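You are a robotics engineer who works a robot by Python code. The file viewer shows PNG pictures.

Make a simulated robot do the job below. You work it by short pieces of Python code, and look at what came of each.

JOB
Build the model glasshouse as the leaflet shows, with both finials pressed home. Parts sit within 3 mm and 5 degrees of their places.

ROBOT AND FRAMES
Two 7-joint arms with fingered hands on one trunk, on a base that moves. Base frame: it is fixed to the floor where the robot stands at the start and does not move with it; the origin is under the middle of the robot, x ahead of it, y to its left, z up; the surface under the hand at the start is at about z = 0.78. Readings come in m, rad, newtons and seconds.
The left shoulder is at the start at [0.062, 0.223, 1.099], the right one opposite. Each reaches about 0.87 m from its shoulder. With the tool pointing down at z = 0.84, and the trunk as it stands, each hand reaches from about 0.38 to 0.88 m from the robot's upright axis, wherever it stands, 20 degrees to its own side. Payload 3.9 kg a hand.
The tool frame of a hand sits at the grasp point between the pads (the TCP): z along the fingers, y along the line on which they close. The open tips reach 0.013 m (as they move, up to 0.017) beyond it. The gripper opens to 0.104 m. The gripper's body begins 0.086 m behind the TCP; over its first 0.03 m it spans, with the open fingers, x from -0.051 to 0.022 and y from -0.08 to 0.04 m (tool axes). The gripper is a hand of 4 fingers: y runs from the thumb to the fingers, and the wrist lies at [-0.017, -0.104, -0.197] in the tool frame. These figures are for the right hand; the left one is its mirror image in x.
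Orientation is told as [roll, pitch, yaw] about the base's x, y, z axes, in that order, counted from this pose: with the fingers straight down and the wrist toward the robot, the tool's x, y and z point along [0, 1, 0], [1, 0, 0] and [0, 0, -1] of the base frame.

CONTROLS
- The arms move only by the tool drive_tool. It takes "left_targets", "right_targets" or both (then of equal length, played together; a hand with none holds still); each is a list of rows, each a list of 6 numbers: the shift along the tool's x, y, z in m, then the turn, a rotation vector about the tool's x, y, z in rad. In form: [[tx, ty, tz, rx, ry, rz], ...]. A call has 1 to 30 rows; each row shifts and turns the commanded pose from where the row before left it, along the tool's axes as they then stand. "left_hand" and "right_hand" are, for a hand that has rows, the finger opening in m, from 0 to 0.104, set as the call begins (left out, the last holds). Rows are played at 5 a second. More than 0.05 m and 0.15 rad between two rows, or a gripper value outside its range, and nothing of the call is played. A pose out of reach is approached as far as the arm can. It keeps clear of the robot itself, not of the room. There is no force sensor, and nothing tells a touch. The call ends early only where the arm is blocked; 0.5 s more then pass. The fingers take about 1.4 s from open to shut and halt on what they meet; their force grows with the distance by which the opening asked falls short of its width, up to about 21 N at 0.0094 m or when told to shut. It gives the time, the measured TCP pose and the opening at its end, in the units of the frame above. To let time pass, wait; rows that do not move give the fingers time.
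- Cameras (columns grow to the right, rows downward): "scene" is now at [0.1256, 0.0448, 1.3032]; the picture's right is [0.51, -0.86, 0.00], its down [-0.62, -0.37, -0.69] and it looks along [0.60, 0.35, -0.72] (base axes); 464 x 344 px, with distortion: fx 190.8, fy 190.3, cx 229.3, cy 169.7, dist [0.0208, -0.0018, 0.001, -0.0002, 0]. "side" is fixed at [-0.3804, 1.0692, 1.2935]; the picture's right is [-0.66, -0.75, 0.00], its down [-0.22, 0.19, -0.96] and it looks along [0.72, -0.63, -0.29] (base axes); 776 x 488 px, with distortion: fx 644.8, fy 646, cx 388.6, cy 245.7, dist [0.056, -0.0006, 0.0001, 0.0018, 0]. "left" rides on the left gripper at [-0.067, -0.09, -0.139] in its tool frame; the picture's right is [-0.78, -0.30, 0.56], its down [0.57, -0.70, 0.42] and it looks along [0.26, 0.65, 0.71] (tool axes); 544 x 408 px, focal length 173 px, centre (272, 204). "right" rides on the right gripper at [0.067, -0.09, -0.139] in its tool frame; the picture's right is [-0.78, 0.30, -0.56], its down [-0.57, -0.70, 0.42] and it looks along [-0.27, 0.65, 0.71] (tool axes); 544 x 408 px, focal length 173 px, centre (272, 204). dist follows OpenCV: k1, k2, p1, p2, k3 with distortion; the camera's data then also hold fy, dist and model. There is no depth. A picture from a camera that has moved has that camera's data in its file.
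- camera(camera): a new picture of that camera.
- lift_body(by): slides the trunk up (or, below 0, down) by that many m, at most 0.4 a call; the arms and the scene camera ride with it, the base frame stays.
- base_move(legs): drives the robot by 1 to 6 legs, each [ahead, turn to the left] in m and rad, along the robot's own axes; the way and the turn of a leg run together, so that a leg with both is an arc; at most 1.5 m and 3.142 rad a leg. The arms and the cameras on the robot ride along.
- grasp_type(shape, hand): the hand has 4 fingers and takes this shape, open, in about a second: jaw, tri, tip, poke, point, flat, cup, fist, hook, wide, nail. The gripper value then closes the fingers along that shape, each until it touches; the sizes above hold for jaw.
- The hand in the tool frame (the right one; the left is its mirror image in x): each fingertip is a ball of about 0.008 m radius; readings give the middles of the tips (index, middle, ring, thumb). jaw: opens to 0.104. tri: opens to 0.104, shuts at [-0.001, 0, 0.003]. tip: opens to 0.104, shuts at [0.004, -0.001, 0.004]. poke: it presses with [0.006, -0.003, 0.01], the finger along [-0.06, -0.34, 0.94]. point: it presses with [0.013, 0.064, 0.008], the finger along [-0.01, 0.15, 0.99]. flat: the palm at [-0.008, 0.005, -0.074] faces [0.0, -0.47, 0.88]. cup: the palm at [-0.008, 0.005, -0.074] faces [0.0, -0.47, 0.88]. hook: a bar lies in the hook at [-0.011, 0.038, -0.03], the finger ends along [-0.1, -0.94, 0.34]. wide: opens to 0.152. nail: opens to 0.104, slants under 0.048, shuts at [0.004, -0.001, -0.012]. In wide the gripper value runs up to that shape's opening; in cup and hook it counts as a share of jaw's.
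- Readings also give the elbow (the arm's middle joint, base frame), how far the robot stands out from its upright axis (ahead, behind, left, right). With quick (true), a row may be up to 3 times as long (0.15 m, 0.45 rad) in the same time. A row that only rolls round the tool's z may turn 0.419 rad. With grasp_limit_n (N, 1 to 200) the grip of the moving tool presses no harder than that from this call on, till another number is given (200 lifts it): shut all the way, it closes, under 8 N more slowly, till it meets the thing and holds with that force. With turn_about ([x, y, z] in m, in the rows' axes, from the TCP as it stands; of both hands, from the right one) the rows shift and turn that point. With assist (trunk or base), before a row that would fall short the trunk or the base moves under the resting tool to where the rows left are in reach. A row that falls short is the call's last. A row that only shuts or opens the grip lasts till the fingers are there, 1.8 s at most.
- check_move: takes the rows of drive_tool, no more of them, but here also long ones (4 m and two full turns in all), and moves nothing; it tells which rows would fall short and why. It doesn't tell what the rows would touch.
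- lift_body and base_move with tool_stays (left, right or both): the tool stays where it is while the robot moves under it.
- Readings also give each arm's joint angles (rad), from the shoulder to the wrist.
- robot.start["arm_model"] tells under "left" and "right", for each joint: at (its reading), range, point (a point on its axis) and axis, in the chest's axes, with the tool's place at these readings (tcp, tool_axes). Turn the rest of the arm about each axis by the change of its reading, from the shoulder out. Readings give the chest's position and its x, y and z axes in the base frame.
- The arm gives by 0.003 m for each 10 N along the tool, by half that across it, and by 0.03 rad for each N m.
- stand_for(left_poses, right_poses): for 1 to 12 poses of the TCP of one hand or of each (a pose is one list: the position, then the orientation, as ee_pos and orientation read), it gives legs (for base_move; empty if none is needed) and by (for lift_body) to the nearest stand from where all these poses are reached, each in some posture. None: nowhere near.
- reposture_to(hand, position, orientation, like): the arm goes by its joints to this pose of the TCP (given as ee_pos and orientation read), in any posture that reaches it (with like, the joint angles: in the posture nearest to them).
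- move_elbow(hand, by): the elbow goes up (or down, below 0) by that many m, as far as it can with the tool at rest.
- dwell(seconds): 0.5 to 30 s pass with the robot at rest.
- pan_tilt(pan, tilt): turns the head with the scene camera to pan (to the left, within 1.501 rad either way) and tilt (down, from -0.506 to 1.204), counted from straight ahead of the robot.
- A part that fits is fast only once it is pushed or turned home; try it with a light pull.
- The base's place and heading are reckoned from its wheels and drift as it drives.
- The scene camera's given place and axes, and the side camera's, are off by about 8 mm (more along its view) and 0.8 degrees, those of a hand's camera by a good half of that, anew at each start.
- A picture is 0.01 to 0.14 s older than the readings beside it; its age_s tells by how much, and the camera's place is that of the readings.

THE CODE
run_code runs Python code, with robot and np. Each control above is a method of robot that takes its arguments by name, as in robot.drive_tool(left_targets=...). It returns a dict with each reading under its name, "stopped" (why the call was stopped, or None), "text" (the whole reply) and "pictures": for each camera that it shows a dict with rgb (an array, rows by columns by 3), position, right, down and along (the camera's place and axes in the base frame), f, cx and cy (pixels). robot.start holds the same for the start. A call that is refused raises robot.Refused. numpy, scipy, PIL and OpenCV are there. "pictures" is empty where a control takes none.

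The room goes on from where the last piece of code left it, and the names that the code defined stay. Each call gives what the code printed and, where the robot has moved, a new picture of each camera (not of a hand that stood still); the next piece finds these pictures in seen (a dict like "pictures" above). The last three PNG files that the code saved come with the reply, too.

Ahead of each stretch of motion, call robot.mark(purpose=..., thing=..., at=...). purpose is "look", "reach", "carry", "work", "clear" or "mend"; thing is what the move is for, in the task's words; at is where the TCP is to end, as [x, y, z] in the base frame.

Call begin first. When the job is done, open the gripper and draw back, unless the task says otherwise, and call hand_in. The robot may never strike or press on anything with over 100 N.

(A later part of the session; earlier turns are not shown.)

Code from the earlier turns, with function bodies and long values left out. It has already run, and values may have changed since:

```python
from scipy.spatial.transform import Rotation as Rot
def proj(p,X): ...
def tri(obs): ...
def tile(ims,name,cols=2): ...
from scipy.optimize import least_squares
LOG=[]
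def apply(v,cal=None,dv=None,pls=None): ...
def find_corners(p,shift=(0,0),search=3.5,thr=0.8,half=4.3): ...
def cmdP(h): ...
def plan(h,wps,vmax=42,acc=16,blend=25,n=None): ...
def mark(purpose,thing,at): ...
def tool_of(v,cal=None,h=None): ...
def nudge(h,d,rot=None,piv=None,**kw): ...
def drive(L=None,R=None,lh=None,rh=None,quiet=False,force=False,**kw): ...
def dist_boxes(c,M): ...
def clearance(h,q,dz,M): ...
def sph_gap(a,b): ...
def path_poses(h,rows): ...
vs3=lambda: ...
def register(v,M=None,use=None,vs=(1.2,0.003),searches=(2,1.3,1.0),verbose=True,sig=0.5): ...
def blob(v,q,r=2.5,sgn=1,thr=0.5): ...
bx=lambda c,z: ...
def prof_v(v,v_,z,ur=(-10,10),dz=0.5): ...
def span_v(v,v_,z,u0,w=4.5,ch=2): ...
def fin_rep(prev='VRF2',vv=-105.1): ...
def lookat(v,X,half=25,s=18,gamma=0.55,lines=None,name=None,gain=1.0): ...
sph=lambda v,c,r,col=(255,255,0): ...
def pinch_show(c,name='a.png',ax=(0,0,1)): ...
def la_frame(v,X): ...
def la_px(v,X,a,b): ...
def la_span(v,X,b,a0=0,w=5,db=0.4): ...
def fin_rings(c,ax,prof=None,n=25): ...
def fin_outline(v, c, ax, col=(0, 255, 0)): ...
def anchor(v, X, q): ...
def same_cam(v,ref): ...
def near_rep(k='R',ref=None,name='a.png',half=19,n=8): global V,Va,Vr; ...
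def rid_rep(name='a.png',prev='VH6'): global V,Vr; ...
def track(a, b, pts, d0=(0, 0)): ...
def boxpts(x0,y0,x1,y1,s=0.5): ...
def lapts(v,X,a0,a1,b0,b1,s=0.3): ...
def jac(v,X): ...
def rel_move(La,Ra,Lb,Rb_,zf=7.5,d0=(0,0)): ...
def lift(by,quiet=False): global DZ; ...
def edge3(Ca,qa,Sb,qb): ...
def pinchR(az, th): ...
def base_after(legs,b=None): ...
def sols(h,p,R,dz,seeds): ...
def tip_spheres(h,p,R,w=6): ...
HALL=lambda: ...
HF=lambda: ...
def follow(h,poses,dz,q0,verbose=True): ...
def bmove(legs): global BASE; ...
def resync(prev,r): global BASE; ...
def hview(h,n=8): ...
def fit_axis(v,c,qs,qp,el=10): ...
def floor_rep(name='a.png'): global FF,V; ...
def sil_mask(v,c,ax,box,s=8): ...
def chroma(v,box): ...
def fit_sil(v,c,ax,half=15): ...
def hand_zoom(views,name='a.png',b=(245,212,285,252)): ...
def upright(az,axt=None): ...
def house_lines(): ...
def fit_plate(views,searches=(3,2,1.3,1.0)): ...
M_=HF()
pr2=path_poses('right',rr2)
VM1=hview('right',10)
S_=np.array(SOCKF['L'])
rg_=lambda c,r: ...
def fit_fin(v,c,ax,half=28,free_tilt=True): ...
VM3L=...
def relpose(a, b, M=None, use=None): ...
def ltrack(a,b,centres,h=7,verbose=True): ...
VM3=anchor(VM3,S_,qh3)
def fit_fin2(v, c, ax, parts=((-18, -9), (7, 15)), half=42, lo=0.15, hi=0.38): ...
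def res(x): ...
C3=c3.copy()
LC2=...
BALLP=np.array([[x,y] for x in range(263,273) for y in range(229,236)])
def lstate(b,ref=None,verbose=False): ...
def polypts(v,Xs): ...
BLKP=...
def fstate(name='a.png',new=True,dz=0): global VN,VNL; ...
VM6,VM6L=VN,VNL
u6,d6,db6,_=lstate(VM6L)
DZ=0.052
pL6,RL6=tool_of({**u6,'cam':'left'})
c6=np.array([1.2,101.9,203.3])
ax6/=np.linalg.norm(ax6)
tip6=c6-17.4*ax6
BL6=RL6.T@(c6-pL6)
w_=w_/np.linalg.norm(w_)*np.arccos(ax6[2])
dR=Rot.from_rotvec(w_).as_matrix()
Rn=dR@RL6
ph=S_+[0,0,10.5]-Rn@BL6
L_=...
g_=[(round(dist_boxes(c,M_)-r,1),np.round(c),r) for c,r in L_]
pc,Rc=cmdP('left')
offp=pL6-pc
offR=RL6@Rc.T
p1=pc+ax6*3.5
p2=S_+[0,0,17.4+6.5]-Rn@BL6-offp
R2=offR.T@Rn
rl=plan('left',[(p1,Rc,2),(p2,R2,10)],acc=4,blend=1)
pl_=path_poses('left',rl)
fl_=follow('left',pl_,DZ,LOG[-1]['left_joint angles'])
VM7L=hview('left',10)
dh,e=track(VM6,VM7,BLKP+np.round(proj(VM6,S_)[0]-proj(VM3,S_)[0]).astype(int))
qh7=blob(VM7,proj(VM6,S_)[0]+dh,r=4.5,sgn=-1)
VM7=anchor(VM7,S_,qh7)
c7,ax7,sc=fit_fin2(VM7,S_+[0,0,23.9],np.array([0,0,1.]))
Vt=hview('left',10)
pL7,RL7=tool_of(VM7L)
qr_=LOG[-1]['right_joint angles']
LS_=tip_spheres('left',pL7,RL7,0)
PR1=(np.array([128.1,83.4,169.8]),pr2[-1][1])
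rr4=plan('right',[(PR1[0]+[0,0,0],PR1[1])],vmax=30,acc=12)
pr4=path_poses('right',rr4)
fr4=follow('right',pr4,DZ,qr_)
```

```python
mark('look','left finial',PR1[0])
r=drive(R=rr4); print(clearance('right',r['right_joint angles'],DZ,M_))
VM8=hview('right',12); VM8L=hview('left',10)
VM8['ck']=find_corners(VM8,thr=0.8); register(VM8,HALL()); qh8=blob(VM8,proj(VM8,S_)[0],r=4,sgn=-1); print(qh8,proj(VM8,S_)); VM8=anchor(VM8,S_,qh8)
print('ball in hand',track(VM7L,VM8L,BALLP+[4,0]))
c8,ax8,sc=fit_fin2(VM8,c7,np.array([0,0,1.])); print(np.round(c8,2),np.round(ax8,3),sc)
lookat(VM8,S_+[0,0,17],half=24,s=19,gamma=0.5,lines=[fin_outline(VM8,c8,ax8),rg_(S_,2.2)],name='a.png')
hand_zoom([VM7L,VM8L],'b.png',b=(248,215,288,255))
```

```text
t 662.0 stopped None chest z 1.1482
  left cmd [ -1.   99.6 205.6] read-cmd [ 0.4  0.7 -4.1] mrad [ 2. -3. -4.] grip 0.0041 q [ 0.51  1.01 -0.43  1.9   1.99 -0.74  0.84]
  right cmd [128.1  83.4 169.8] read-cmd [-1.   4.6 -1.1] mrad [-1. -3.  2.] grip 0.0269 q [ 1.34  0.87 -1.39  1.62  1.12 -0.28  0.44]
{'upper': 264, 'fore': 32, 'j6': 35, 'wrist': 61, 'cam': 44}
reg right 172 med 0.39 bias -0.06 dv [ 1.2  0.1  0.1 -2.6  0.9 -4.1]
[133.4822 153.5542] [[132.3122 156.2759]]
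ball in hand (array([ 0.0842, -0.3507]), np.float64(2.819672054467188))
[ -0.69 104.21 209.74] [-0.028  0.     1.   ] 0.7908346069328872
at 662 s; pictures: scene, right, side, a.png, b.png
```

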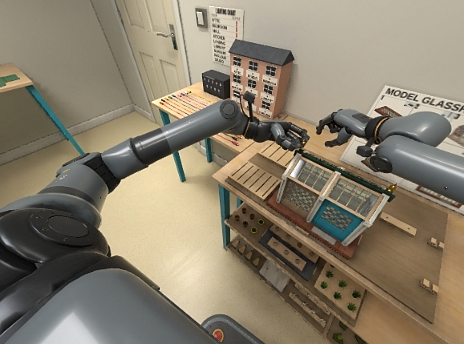

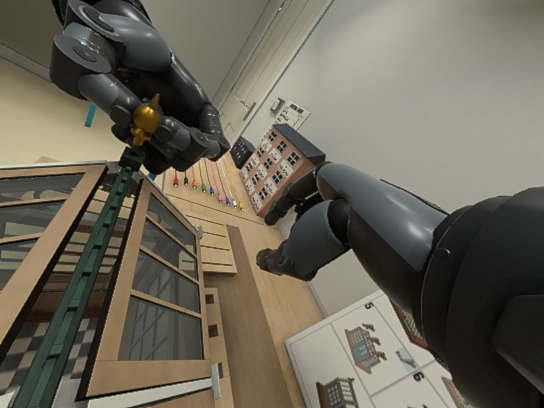

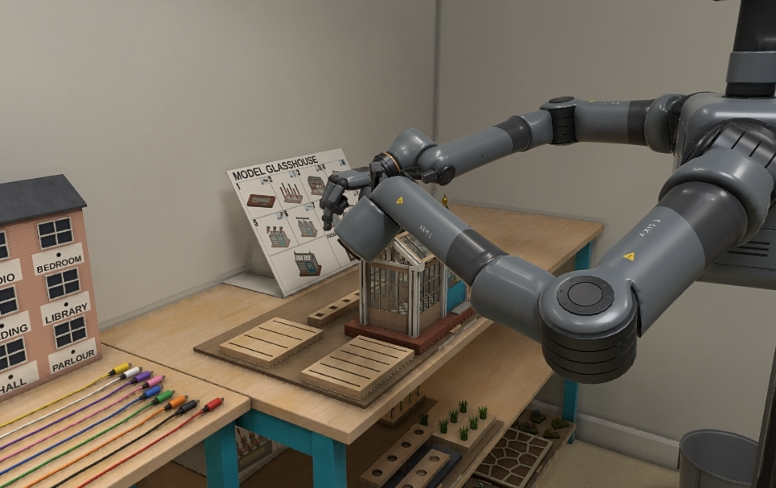

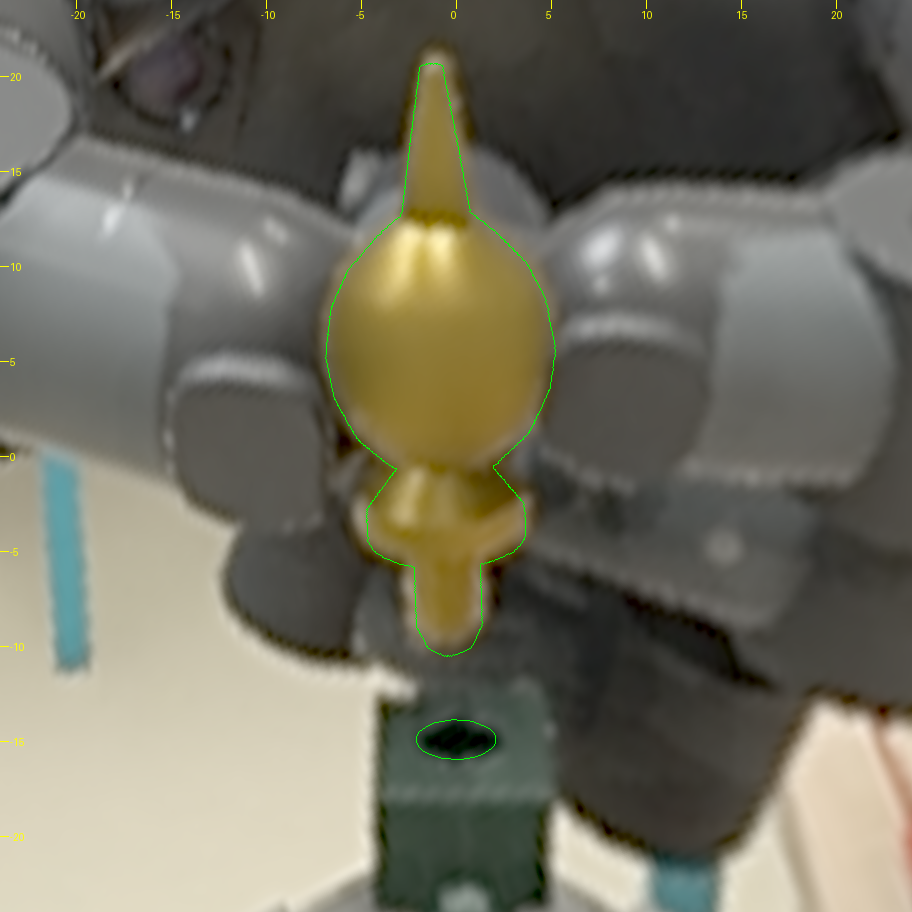

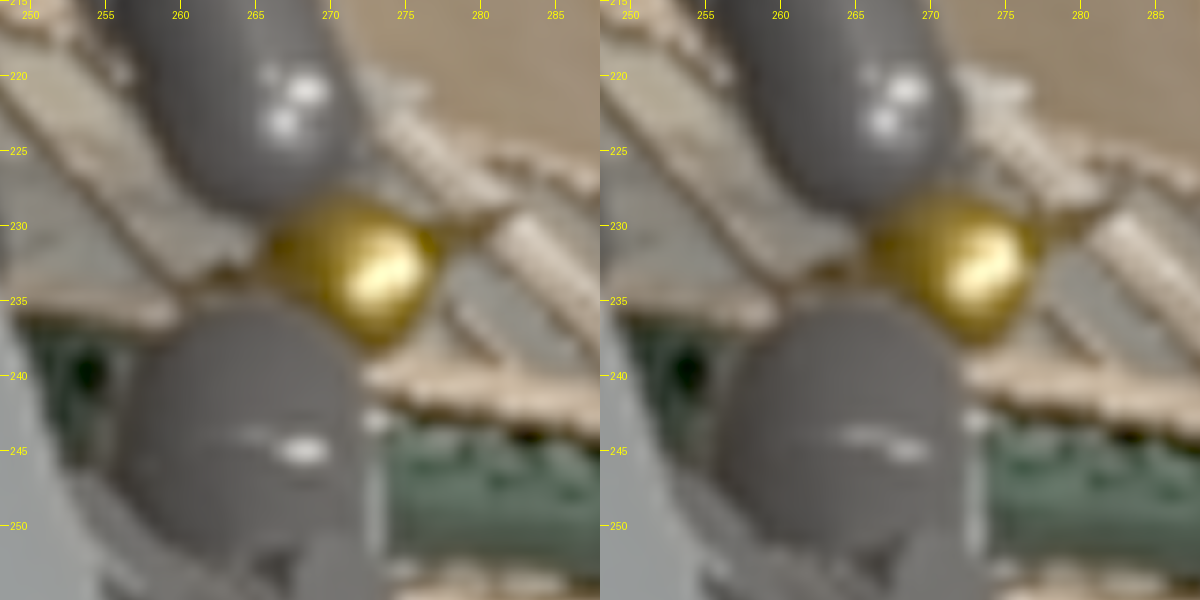

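```python
VM8b=dict(VM8); VM8b['dv']=np.zeros(6); VM8b.update(apply(VM8b)); print(np.round(VM8b['position'],1),proj(VM8b,S_))
register(VM8b,HALL(),vs=(2,0.005),searches=(4,3,2,1.3,1.0)); print(np.round(VM8b['position'],1),proj(VM8b,S_),qh8)
VM8=anchor(VM8b,S_,qh8); print(np.round(VM8['position'],1))
C3_old=C3; C3=c7.copy()
u8,d8,db8,med=lstate(VM8L,ref=VM7L); print(np.round(d8,3),med); db8,_=track(VM7L,VM8L,BALLP+[4,0])
c8,ax8,sc=fit_fin2(VM8,c7,np.array([0,0,1.]),lo=0.1,hi=0.45); print(np.round(c8,2),np.round(ax8,3),sc)
c7,ax7,sc=fit_fin2(VM7,c7,np.array([0,0,1.])); print(np.round(c7,2),np.round(ax7,3),sc)
q7=proj(VM7,c7)[0]; q8=proj(VM8,c8)[0]
def res(x):
    c,d=x[:3],x[3:]; return np.r_[(proj(VM7,c-d)[0]-q7)/0.2,(proj(VM8,c)[0]-q8)/0.2,(proj(u8,c)[0]-proj(VM7L,c-d)[0]-db8)/0.15,d/0.5]
r_=least_squares(res,np.r_[c8,0,0,0]); print(np.round(r_.x,2),np.round(r_.fun,1)); print(np.round(np.sqrt(np.diag(np.linalg.inv(r_.jac.T@r_.jac))),2)); c8=r_.x[:3]
e7=la_frame(VM7,c8)[1]; e8=la_frame(VM8,c8)[1]; t_=np.linalg.solve([e7[:2],e8[:2]],[ax7@e7,ax8@e8]); ax8=np.r_[t_,1]; ax8/=np.linalg.norm(ax8); print('tilt',np.round(np.degrees(t_),1),'tip-hole',np.round(c8-17.4*ax8-S_,2))
u8['rgbf']=VM8L['rgbf']
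tile([lookat(VM8,S_+[0,0,17],half=22,s=14,gamma=0.5,lines=[fin_outline(VM8,c8,ax8),rg_(S_,2.2)]),lookat(VM7,S_+[0,0,19],half=22,s=14,gamma=0.5,lines=[fin_outline(VM7,c8-r_.x[3:],ax8),rg_(S_,2.2)]),lookat(u8,S_+[0,0,19],half=22,s=14,gamma=0.5,lines=[fin_outline(u8,c8,ax8),rg_(S_,2.2)])],'a.png',3)
```

```text
[ -2.4 -11.1 253.5] [[134.6267 157.4899]]
reg right 193 med 0.32 bias 0.02 dv [ 1.7  0.9 -0.7  1.6  1.5 -1.6]
[ -1.5 -12.8 254.1] [[132.5069 156.2739]] [133.4822 153.5542]
[ -1.4 -13.6 252.6]
[-0.049 -0.107 -0.006  0.001 -0.    -0.   ] 0.0359120863986675
[ -0.72 104.25 209.87] [-0.024  0.     1.   ] 0.8102574481861651
[ -0.96 104.4  210.47] [-0.053 -0.037  0.998] 0.9061109860339728
[ -0.71 103.99 210.02   0.46  -0.67  -0.37] [-0.4  0.3  0.4 -0.4 -0.4  0.6  0.9 -1.3 -0.7]
[0.08 0.27 0.14 0.17 0.21 0.13]
tilt [-1.4 -4.4] tip-hole [-0.39  0.23  6.28]
at 662 s; pictures: a.png
```

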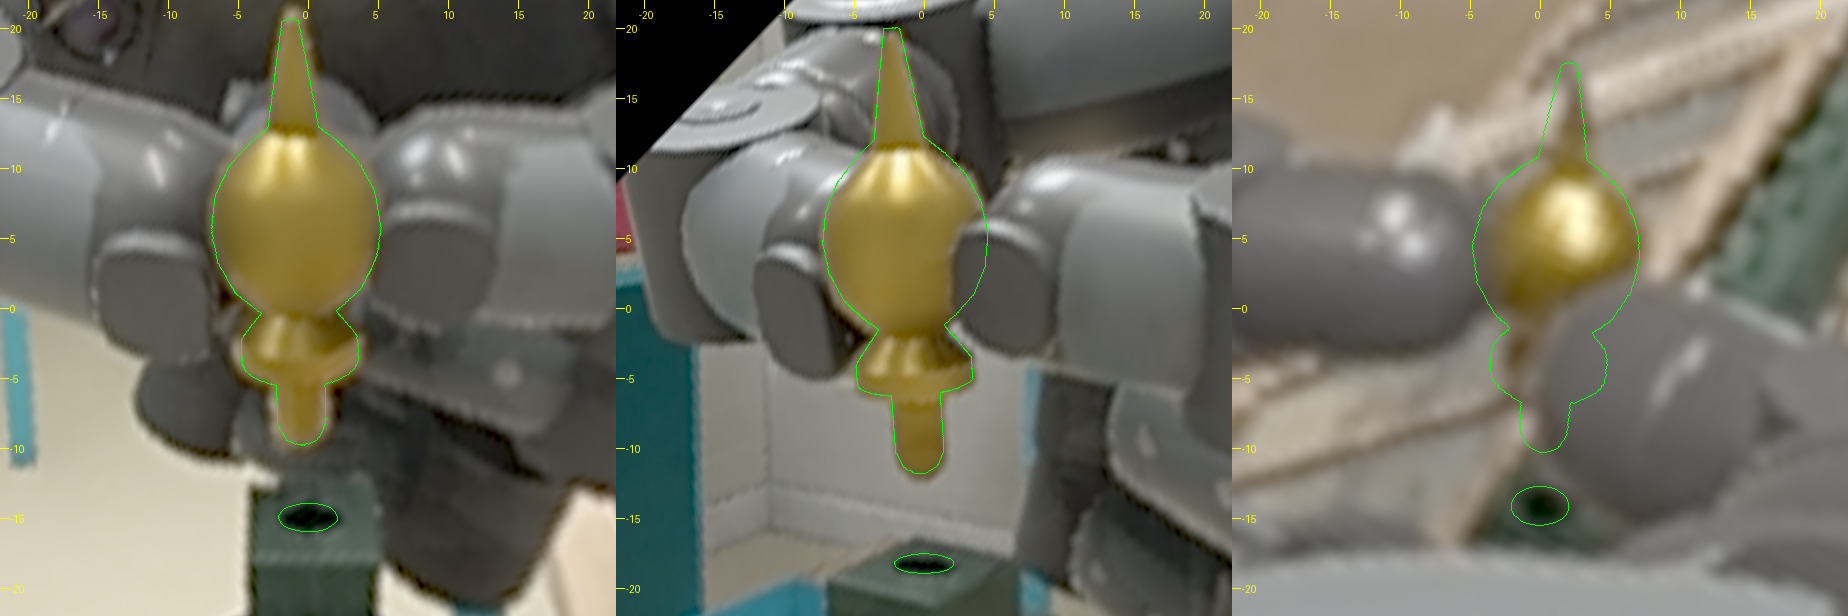

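```python
XS=[(0,100,181),(0,80,180),(0,55,180),(0,30,178),(-10,95,170),(10,95,170),(-30,75,160),(30,75,160),(-30,48,160),(30,48,160),(60,100,141),(60,50,141),(60,5,141),(30,5,160),(-25,20,163)]
Xs,qs=ltrack(VM1,VM8b,XS,h=6,verbose=False)
for X,q in zip(Xs,qs): print(X,np.round(proj(VM1,X)[0],1),np.round(q-proj(VM1,X)[0],2),np.round(q-proj(VM8b,X)[0],2))
tile([lookat(VM1,[0,95,175],half=30,s=15,gamma=0.5,lines=[rg_(S_,2.2)]+house_lines()),lookat(VM8b,[0,95,175],half=30,s=15,gamma=0.5,lines=[rg_(S_,2.2)]+house_lines())],'a.png',2)
```

```text
[  0. 100. 181.] [127.  167.1] [ 1.45 -2.85] [ 1.05 -3.17]
[  0.  80. 180.] [117.6 188.6] [ 1.93 -3.63] [ 1.07 -3.58]
[  0.  55. 180.] [101.9 225. ] [ 3.45 -6.28] [ 1.63 -5.22]
[  0.  30. 178.] [ 74.4 288.4] [  5.57 -10.78] [ 1.68 -6.84]
[-10.  95. 170.] [ 95.  179.1] [ 2.09 -1.39] [ 0.89 -1.52]
[ 10.  95. 170.] [139.  192.2] [ 1.14 -1.33] [ 0.94 -1.09]
[-30.  75. 160.] [  4.4 204.6] [ 4.4  -3.74] [-0.15 -3.37]
[ 30.  75. 160.] [165.4 233.7] [ 1.85 -2.08] [ 2.05 -0.96]
[-30.  48. 160.] [-58.4 262.8] [ 9.29 -2.74] [0. 0.]
[ 30.  48. 160.] [162.1 272.8] [ 1.13 -3.93] [ 1.12 -1.67]
[ 60. 100. 141.] [195.3 232.6] [ 0.1  -2.44] [ 0.75 -1.44]
[ 60.  50. 141.] [199.1 288. ] [-0.24 -3.86] [ 0.49 -1.56]
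[ 60.   5. 141.] [205.1 374.6] [-0.69 -5.53] [0.23 0.02]
[ 30.   5. 160.] [152.7 383. ] [ 0.76 -9.56] [-0.03 -2.  ]
[-25.  20. 163.] [-141.1  377.1] [ 19.69 -11.12] [0. 0.]
at 662 s; pictures: a.png
```

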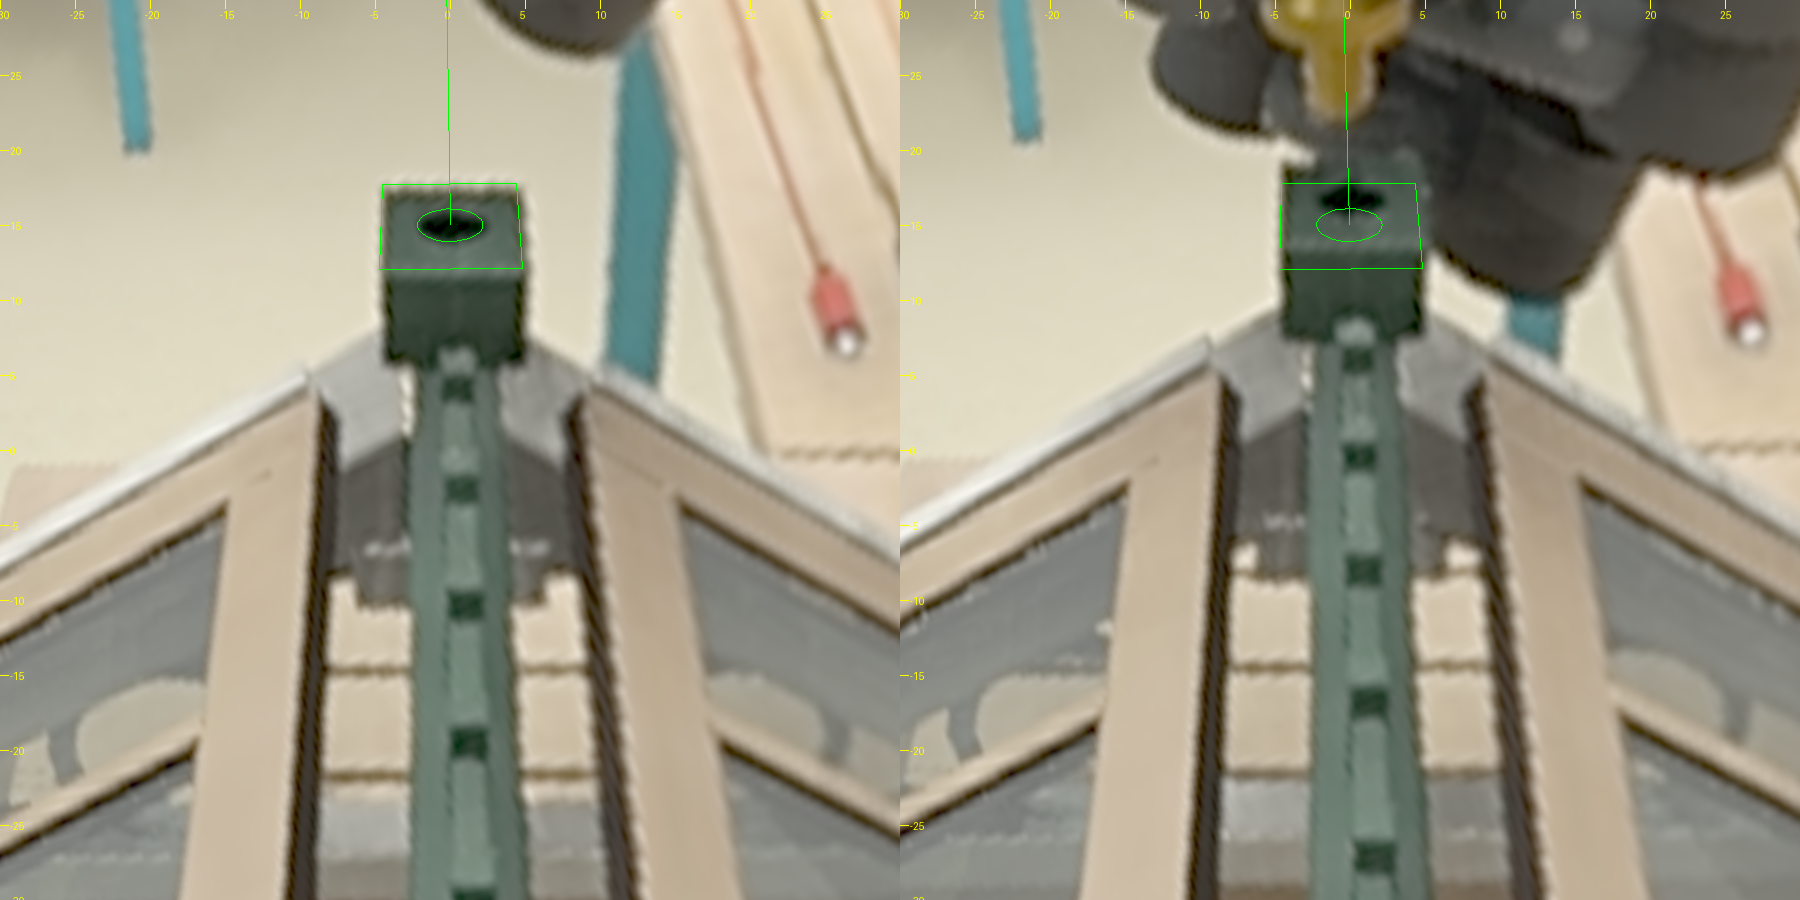

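```python
C8=np.array([-0.72,104.25,209.9]); AX8=ax8.copy(); C3=C8.copy(); U8=u8; REFL=dict(VM8L); REFL.update({k:u8[k] for k in ('position','right','down','along')})
BP8=BALLP+[4,0]
e1_,e2_=la_frame(VM8,S_)[1:3]; BLK8=polypts(VM8,[S_+a*e1_+b*e2_ for a,b in ((-7,-2.5),(4,-2.5),(4,-10),(12,-14),(12,-22),(-12,-22),(-12,-12))])
def fstate2(name='a.png',new=True):
    global VN,VNL
    if new: VN=hview('right',12); VNL=hview('left',10)
    VN=same_cam(VN,VM8); dh,e=track(VM8,VN,BLK8,(0,0)); VN=anchor(VN,S_,qh8+dh)
    u,d,_,med=lstate(VNL,ref=REFL); db,eb=track(VM8L,VNL,BP8); print('block px',np.round(dh,2),round(e,1),'| hand',np.round(d[:3],2),'deg',np.round(np.degrees(d[3:]),2),'med %.2f'%med,'| ball in hand px',np.round(db,2),'width',LOG[-1]['left_grip_width'])
    axk=Rot.from_rotvec(d[3:]).apply(AX8); cg=C8+d[:3]
    c,ax,sc=fit_fin2(VN,cg,axk,parts=((max(-18,187.5-cg[2]+2),-7),(7,15)),lo=0.1,hi=0.45); qr=proj(VN,c)[0]; ql=proj(REFL,C8)[0]+db
    r_=least_squares(lambda c:np.r_[(proj(VN,c)[0]-qr)/0.2,(proj(u,c)[0]-ql)/0.2,(c-cg)/0.7],cg); c=r_.x
    print('rigid: tip-hole',np.round(cg-17.4*axk-S_,2),'tilt',np.round(np.degrees(axk[:2]),1),'| seen: ball',np.round(c,2),'tip-hole',np.round(c-17.4*ax-S_,2),'tilt',np.round(np.degrees(ax[:2]),1),np.round(r_.fun[:4],1),round(sc,2))
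    u['rgbf']=VNL['rgbf']
    tile([lookat(VN,S_+[0,0,10],half=24,s=19,lines=[fin_outline(VN,c,ax),rg_(S_,2.2)]),lookat(u,S_+[0,0,12],half=24,s=19,lines=[rg_(S_,2.2)])],name,2); return c,ax
pL8,RL8=tool_of({**REFL,'cam':'left'}); pc,Rc=cmdP('left'); tip8=C8-17.4*AX8; piv=pc+(tip8-pL8)
mark('carry','left finial',pL8+[0,0,-4])
r=nudge('left',[0.35,-0.45,-3.6],rot=[-4.0,1.4,0],piv=piv,vmax=7,acc=5,quiet=True)
c9,ax9=fstate2()
```

```text
block px [-0.19 -0.19] 17.3 | hand [-0.16  0.14 -3.1 ] deg [-4.38  1.17  0.06] med 0.32 | ball in hand px [0.15 0.12] width 0.0041
rigid: tip-hole [-0.91 -0.7   3.  ] tilt [-0.2 -0. ] | seen: ball [ -0.84 103.71 206.39] tip-hole [-1.02 -1.39  2.59] tilt [ 0.3 -0. ] [ 0.3 -0.2 -0.3  0.5] 0.75
at 663 s; pictures: scene, left, side, a.png
```

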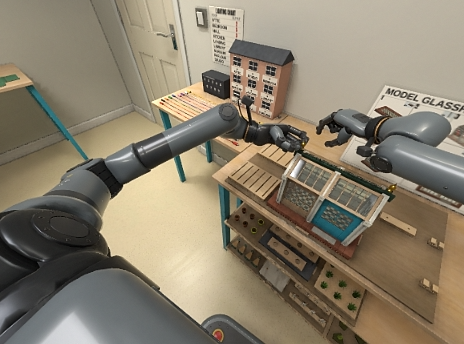

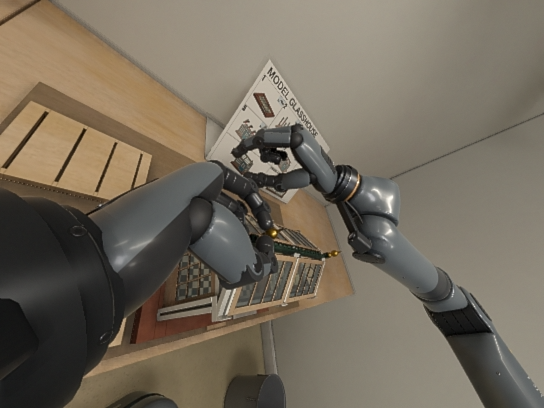

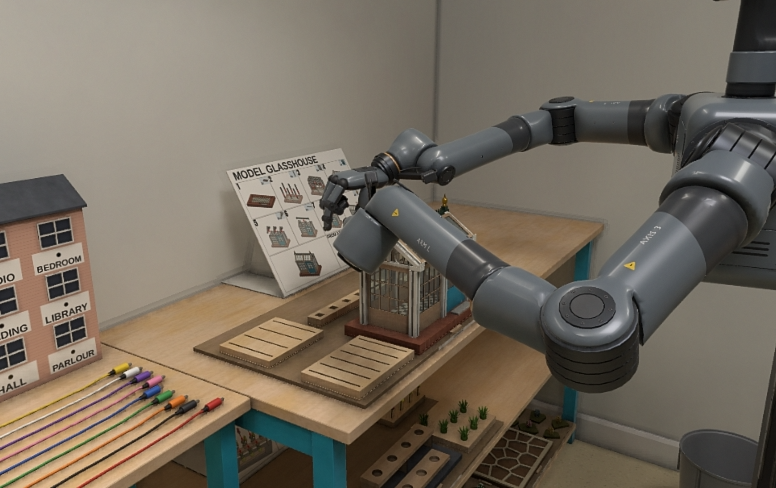

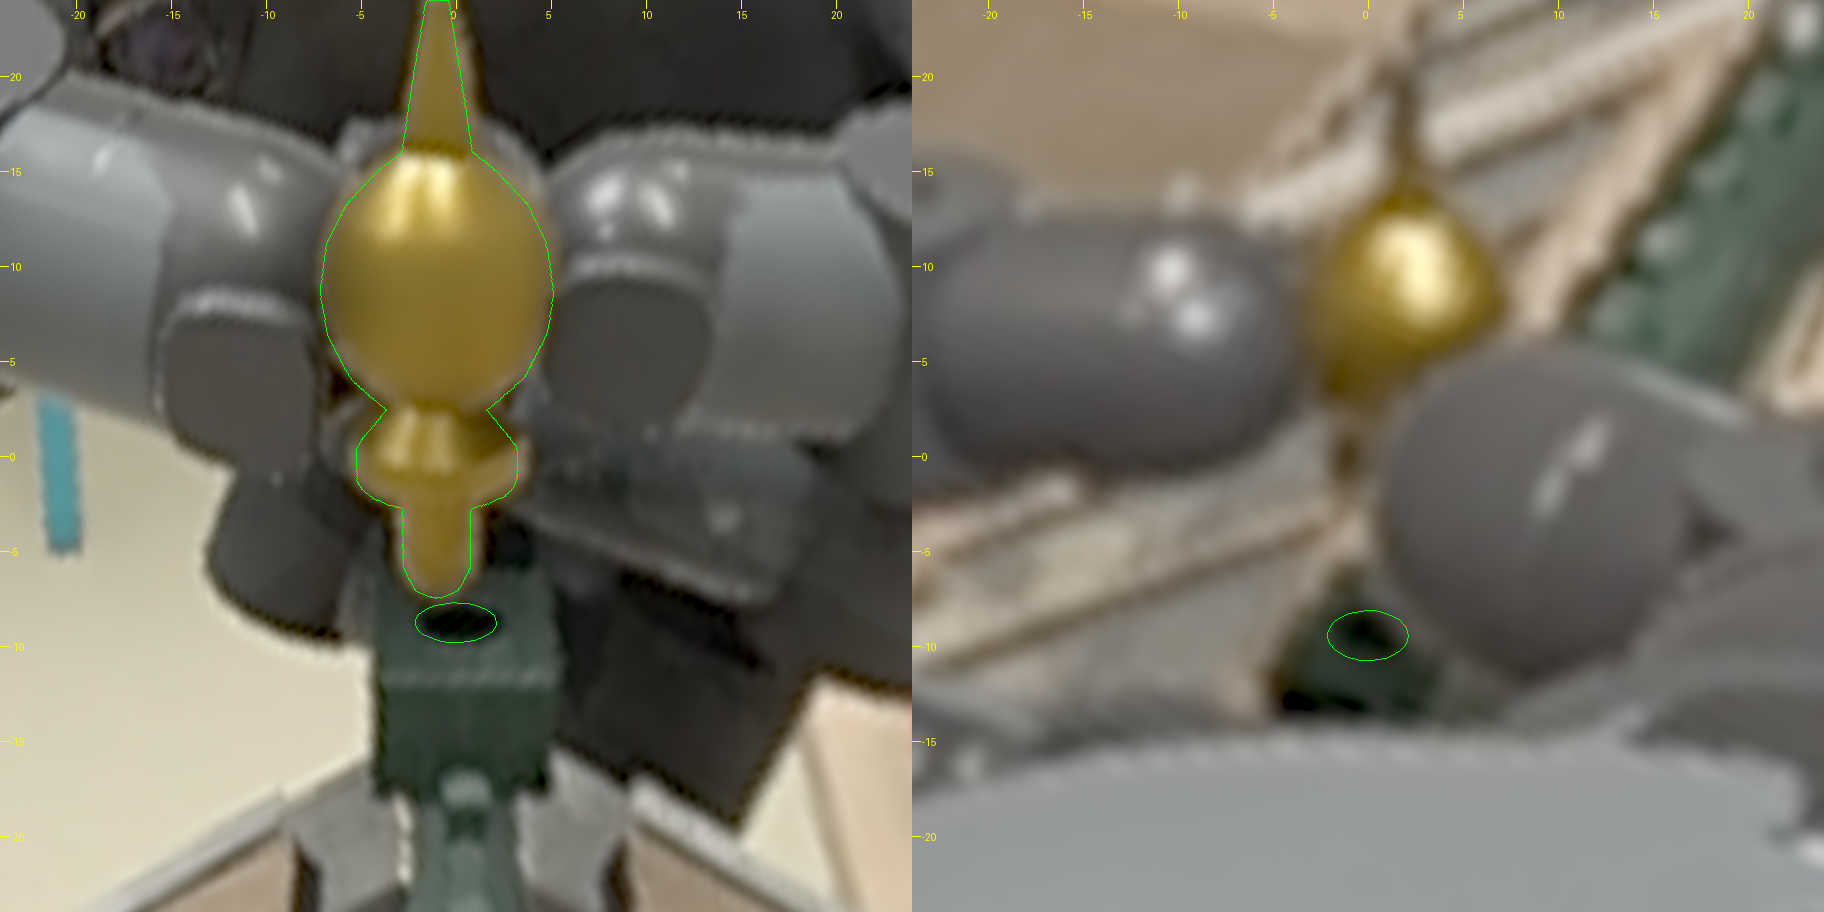

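```python
VM9,VM9L=VN,VNL
def rball(v,c): 
    e1,e2=la_frame(v,c)[1:3]; return polypts(v,[c+a*e1+b*e2 for a,b in ((-5,-4),(5,-4),(6.5,1),(4,7),(1.5,10),(-1.5,10),(-4,7),(-6.5,1))])
HOLEP=polypts(VM8,[S_+a*e1_+b*e2_ for a,b in ((-3.5,0.8),(3.5,0.8),(3.5,-8),(7,-14),(-7,-14),(-3.5,-8))])
def direct(vr,vl,c_guess,dth=np.zeros(3)):
    dh,e=track(VM8,vr,HOLEP,(0,0)); vr=anchor(same_cam(vr,VM8),S_,qh8+dh)
    db_r,e2=track(VM8,vr,rball(VM8,C8),proj(vr,c_guess)[0]-proj(VM8,C8)[0]); qr=proj(VM8,C8)[0]+db_r
    u,d,_,med=lstate(vl,ref=REFL); qhl0=blob(VM8L,proj(REFL,S_)[0],r=2.2,sgn=-1); qhl=blob(vl,proj(u,S_)[0],r=2.2,sgn=-1)
    dbl,_=track(VM8L,vl,BP8); ql=proj(REFL,C8)[0]+dbl
    print('hole right',np.round(dh,2),round(e,1),'ball right',np.round(db_r,2),round(e2,1),'hole left vs model: ref',np.round(qhl0-proj(REFL,S_)[0],2),'now',np.round(qhl-proj(u,S_)[0],2))
    for nm,uu in (('house',u),('hole',anchor(u,S_,qhl-(qhl0-proj(REFL,S_)[0])))):
        X,e=tri([(vr,qr),(uu,ql)]); print(nm,np.round(X-S_-[0,0,17.4],2),e)
direct(VM9,VM9L,c9)
Xs,qs=ltrack(REFL,VM9L,LC2,verbose=False); u9,d9,_,_=lstate(VM9L,ref=REFL)
for X,q in zip(Xs,qs): print(X,np.round(q),np.round(q-proj(u9,X)[0],2))
```

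```text
hole right [-0.18 -0.13] 7.8 ball right [-2.57  5.5 ] 8.2 hole left vs model: ref [-0.1   0.16] now [-0.1  -0.13]
house [-0.81 -1.38  2.69] [array([-0.1, -0. ]), array([ 0. , -0.1])]
hole [-0.95 -1.42  2.65] [array([-0.5, -0.1]), array([ 0. , -0.2])]
[-40.  45. 153.] [271. 285.] [-0.29  1.6 ]
[-35.  20. 158.] [284. 278.] [ 0.02 -0.58]
[-35. -30. 158.] [301. 278.] [-0.32  0.46]
[-30. -80. 160.] [315. 274.] [0.05 0.14]
[  0.  50. 180.] [281. 246.] [0.7  0.18]
[  0.  20. 180.] [292. 249.] [-0.7  -0.19]
[  0. -20. 180.] [305. 251.] [ 0.01 -0.22]
[  0. -60. 180.] [315. 254.] [-0.6  -0.19]
[ 25.  25. 165.] [280. 235.] [1.52 0.71]
[ 30. -20. 162.] [292. 237.] [ 0.29 -0.46]
[-53. 104. 100.] [206. 306.] [ 1.54 -0.38]
[-53. 104.  20.] [169. 313.] [-0.64  0.  ]
[-66. 104. 137.] [226. 317.] [0.13 0.03]
[-68. -30. 137.] [294. 303.] [-0.73  0.04]
[-68.  60. 137.] [251. 313.] [-4.78  0.58]
[-68.   0. 137.] [284. 305.] [ 0.13 -0.21]
[170. 280.  -8.] [ 41. 137.] [0.1  0.06]
[-50. 160.  -8.] [111. 319.] [ 1.24 -0.49]
[-50. 200.  -8.] [ 51. 328.] [-9.08  0.56]
[   0. -105.  197.] [334. 253.] [ 0.33 -0.29]
at 663 s; pictures: none, as the robot has not moved
```

```python
dh9,_=track(VM8,VM9,HOLEP,(0,0)); R9=anchor(same_cam(VM9,VM8),S_,qh8+dh9); qh9=qh8+dh9
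C9=S_+[-0.88,-1.4,20.07]; L9=dict(VM9L); L9.update({k:u9[k] for k in ('position','right','down','along')}); C3=C9.copy()
LC2=[(-35,45,155),(-35,20,158),(-35,-30,158),(-30,-80,160),(0,35,180),(0,10,180),(0,-20,180),(0,-60,180),(30,-20,162),(-53,104,100),(-53,104,20),(-66,104,137),(-68,-30,137),(-68,60,137),(-68,0,137),(170,280,-8),(-50,160,-8),(0,-105,197),(-53,104,60),(-68,85,137)]
HOLE9=polypts(R9,[S_+a*e1_+b*e2_ for a,b in ((-3.5,-2),(3.5,-2),(3.5,-8),(7,-14),(-7,-14),(-3.5,-8))]); RB9=rball(R9,C9)
def fstate3(name='a.png',new=True):
    global VN,VNL,CN
    if new: VN=hview('right',12); VNL=hview('left',10)
    dh,e=track(R9,VN,HOLE9,(0,0)); VN=anchor(same_cam(VN,R9),S_,qh9+dh)
    u,d,_,med=lstate(VNL,ref=L9); db,eb=track(L9,VNL,BP8); cg=C9+d[:3]
    dr_,e2=track(R9,VN,RB9,proj(VN,cg)[0]-proj(R9,C9)[0]); c,ee=tri([(VN,proj(R9,C9)[0]+dr_),(u,proj(L9,C9)[0]+db)])
    print('block px',np.round(dh,2),round(e,1),'| hand',np.round(d[:3],2),'deg',np.round(np.degrees(d[3:]),2),'med %.2f'%med,'| ball in hand px',np.round(db,2),'width',LOG[-1]['left_grip_width'])
    _,ax,sc=fit_fin2(VN,c,np.array([0,0,1.]),parts=((max(-18,187.5-c[2]+2),-7),(7,15)),lo=0.1,hi=0.45)
    print('rigid',np.round(cg-S_-[0,0,17.4],2),'seen',np.round(c-S_-[0,0,17.4],2),ee,round(e2,1),'tilt u %.1f'%np.degrees(ax[0])); u['rgbf']=VNL['rgbf']; CN=c
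    tile([lookat(VN,S_+[0,0,8],half=22,s=20,lines=[fin_outline(VN,c,ax),rg_(S_,2.2)]),lookat(u,S_+[0,0,12],half=22,s=20,lines=[rg_(S_,2.2)])],name,2); return c,ax
r=nudge('left',[0.75,1.2,-0.9],vmax=1,acc=1,quiet=True)
c10,ax10=fstate3()
```

```text
block px [ 0.  -0.1] 6.9 | hand [ 0.81  1.03 -2.1 ] deg [-0.05 -0.16  0.33] med 0.21 | ball in hand px [ 0.01 -0.  ] width 0.0041
rigid [-0.07 -0.37  0.57] seen [ 0.17 -0.14  0.84] [array([-0.8, -0.1]), array([ 0. , -0.4])] 5.0 tilt u 0.0
at 664 s; pictures: scene, side, a.png
```

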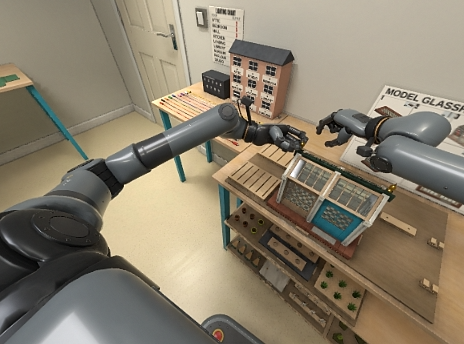

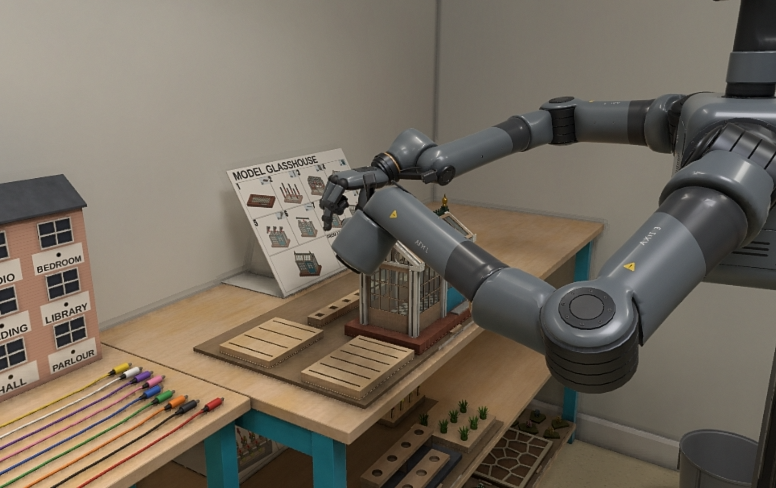

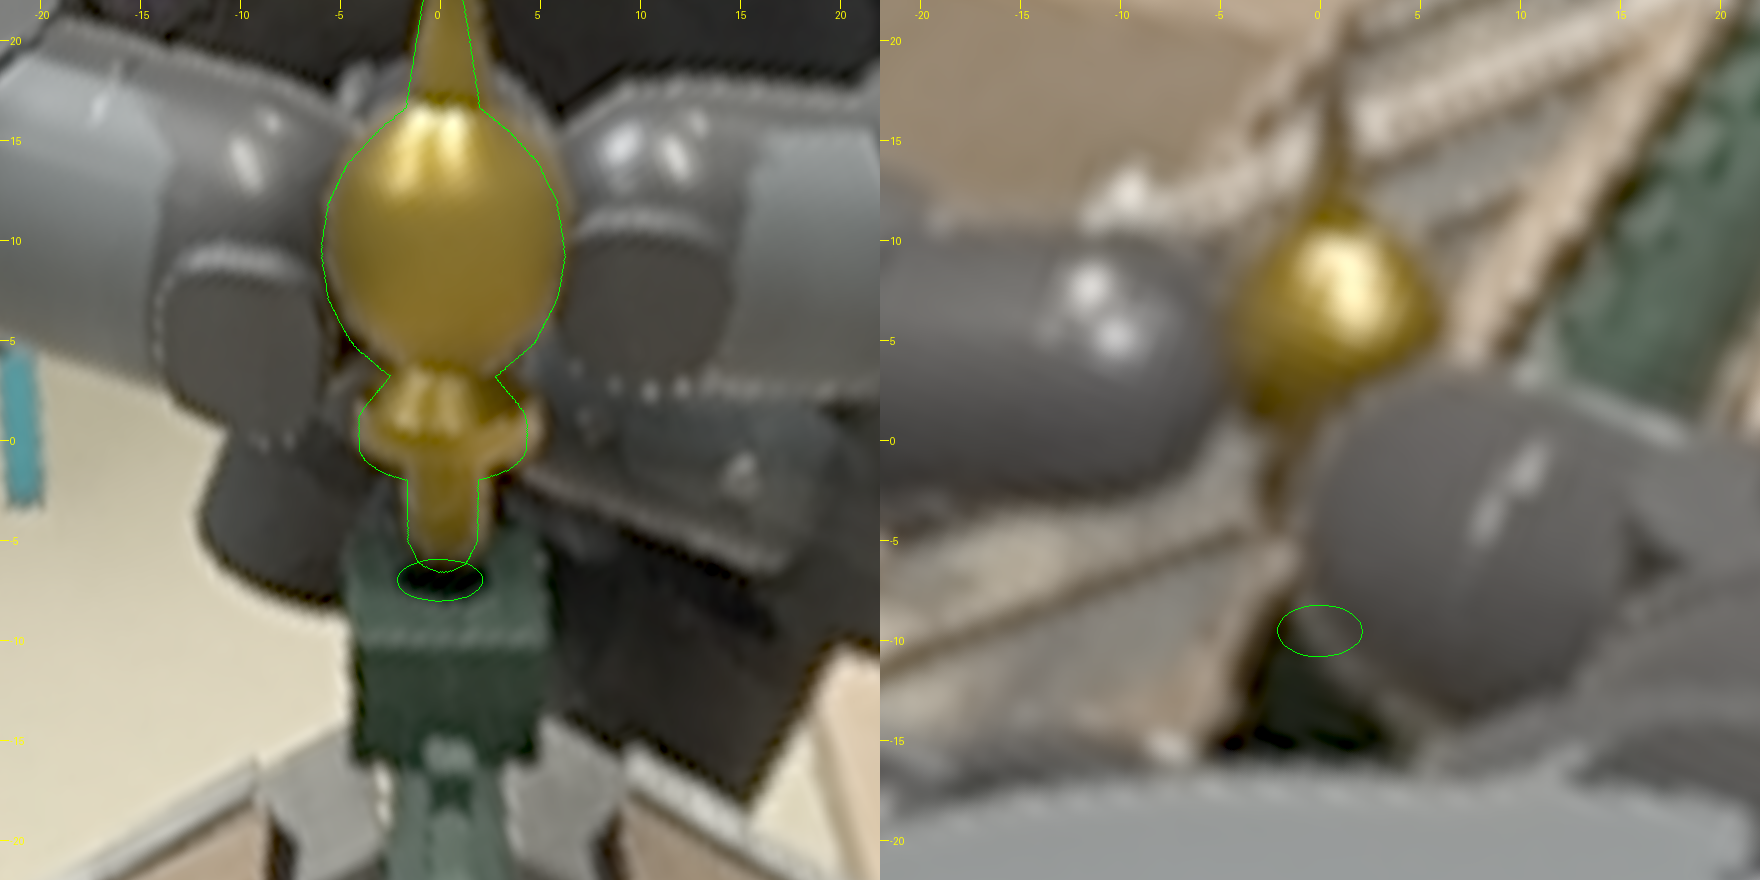

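```python
mark('work','left finial',pL8+[0,0,-8])
r=nudge('left',[-0.2,0.05,-1.7],vmax=0.8,acc=0.8,quiet=True)
c11,ax11=fstate3()
```

```text
block px [ 0.2  -0.46] 7.4 | hand [-0.05  0.53 -2.74] deg [ 0.16 -0.14  0.32] med 0.19 | ball in hand px [ 0.01 -0.02] width 0.0041
rigid [-0.93 -0.87 -0.07] seen [-0.68 -0.77  0.09] [array([-0.6, -0.1]), array([ 0. , -0.3])] 4.6 tilt u 0.3
at 666 s; pictures: scene, side, a.png
```

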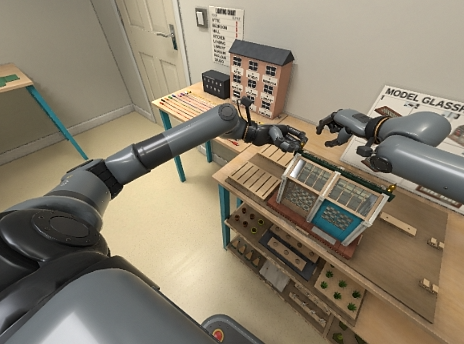

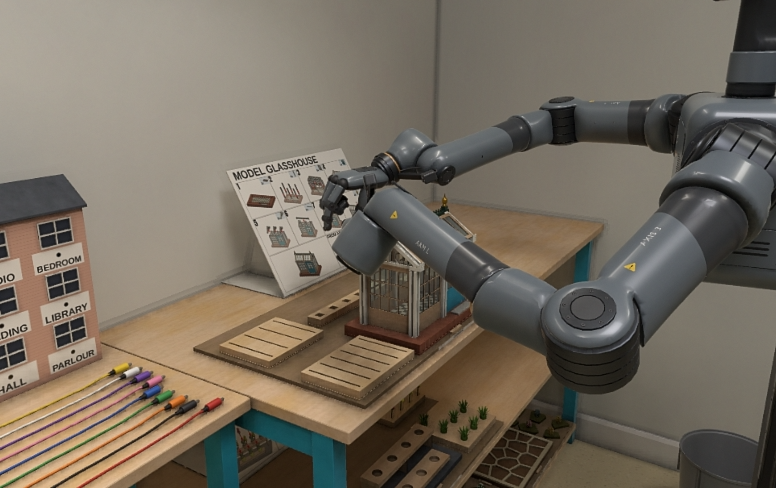

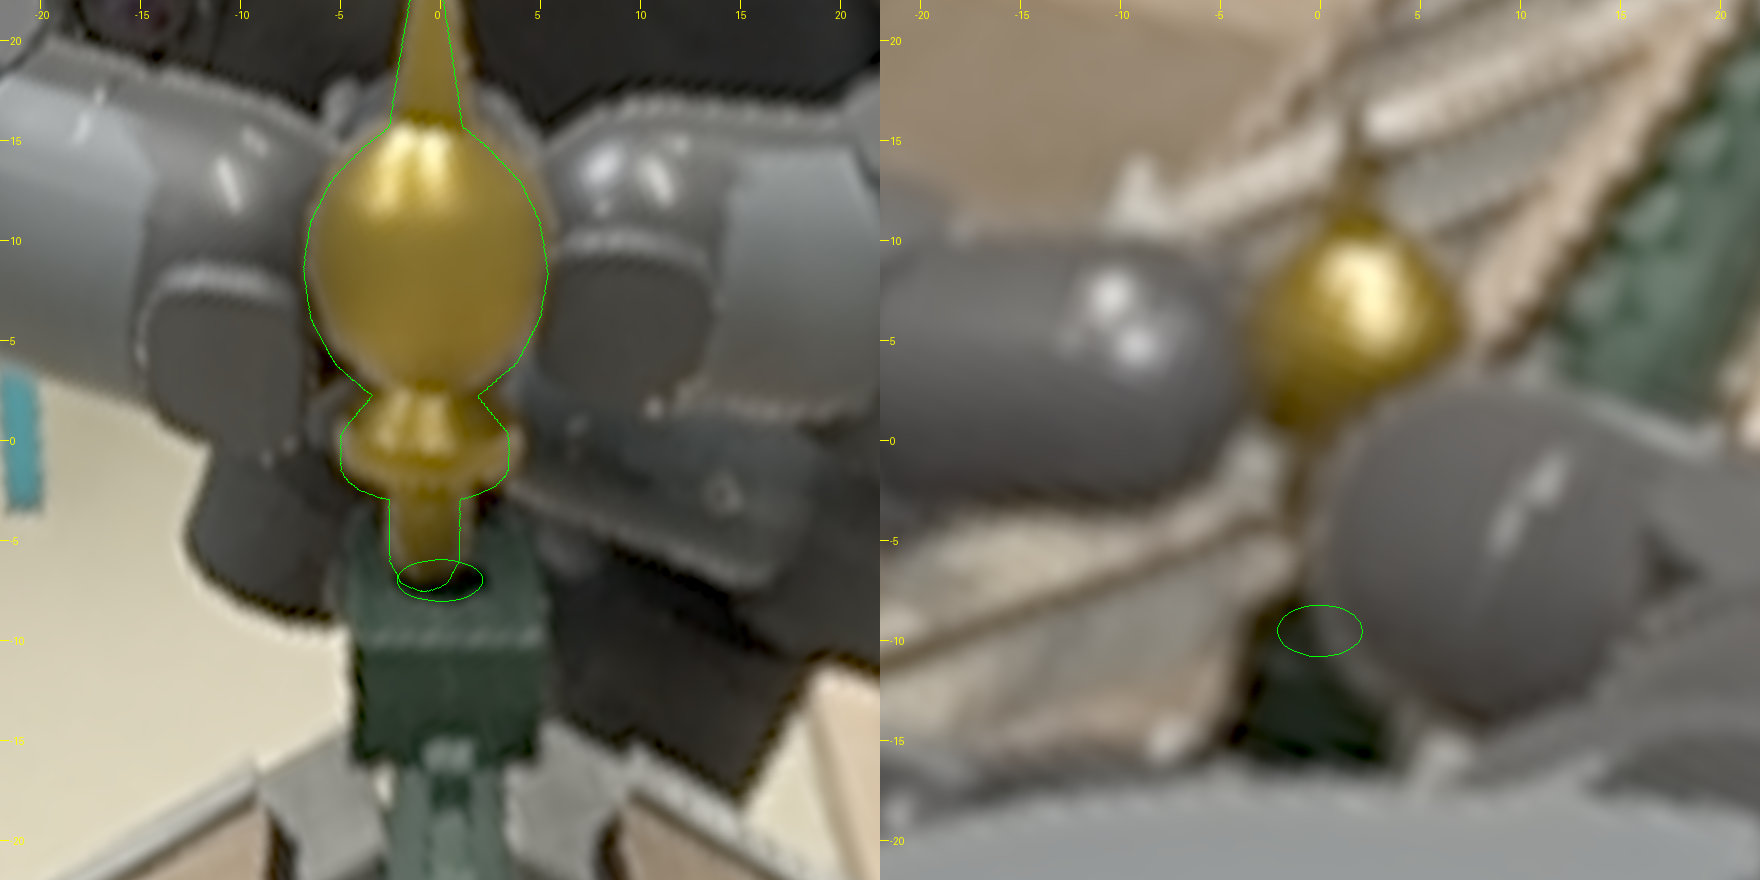

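```python
r=nudge('left',[0.5,0.65,-0.8],vmax=0.8,acc=0.8,quiet=True)
c12,ax12=fstate3()
```

```text
block px [ 0.98 -0.27] 5.9 | hand [ 1.62  0.54 -3.12] deg [ 0.1  -0.07  0.32] med 0.29 | ball in hand px [ 0.03 -0.04] width 0.0041
rigid [ 0.74 -0.86 -0.45] seen [ 0.96 -0.82 -0.31] [array([-0.5, -0.1]), array([ 0. , -0.2])] 6.4 tilt u 0.6
at 666 s; pictures: scene, side, a.png
```

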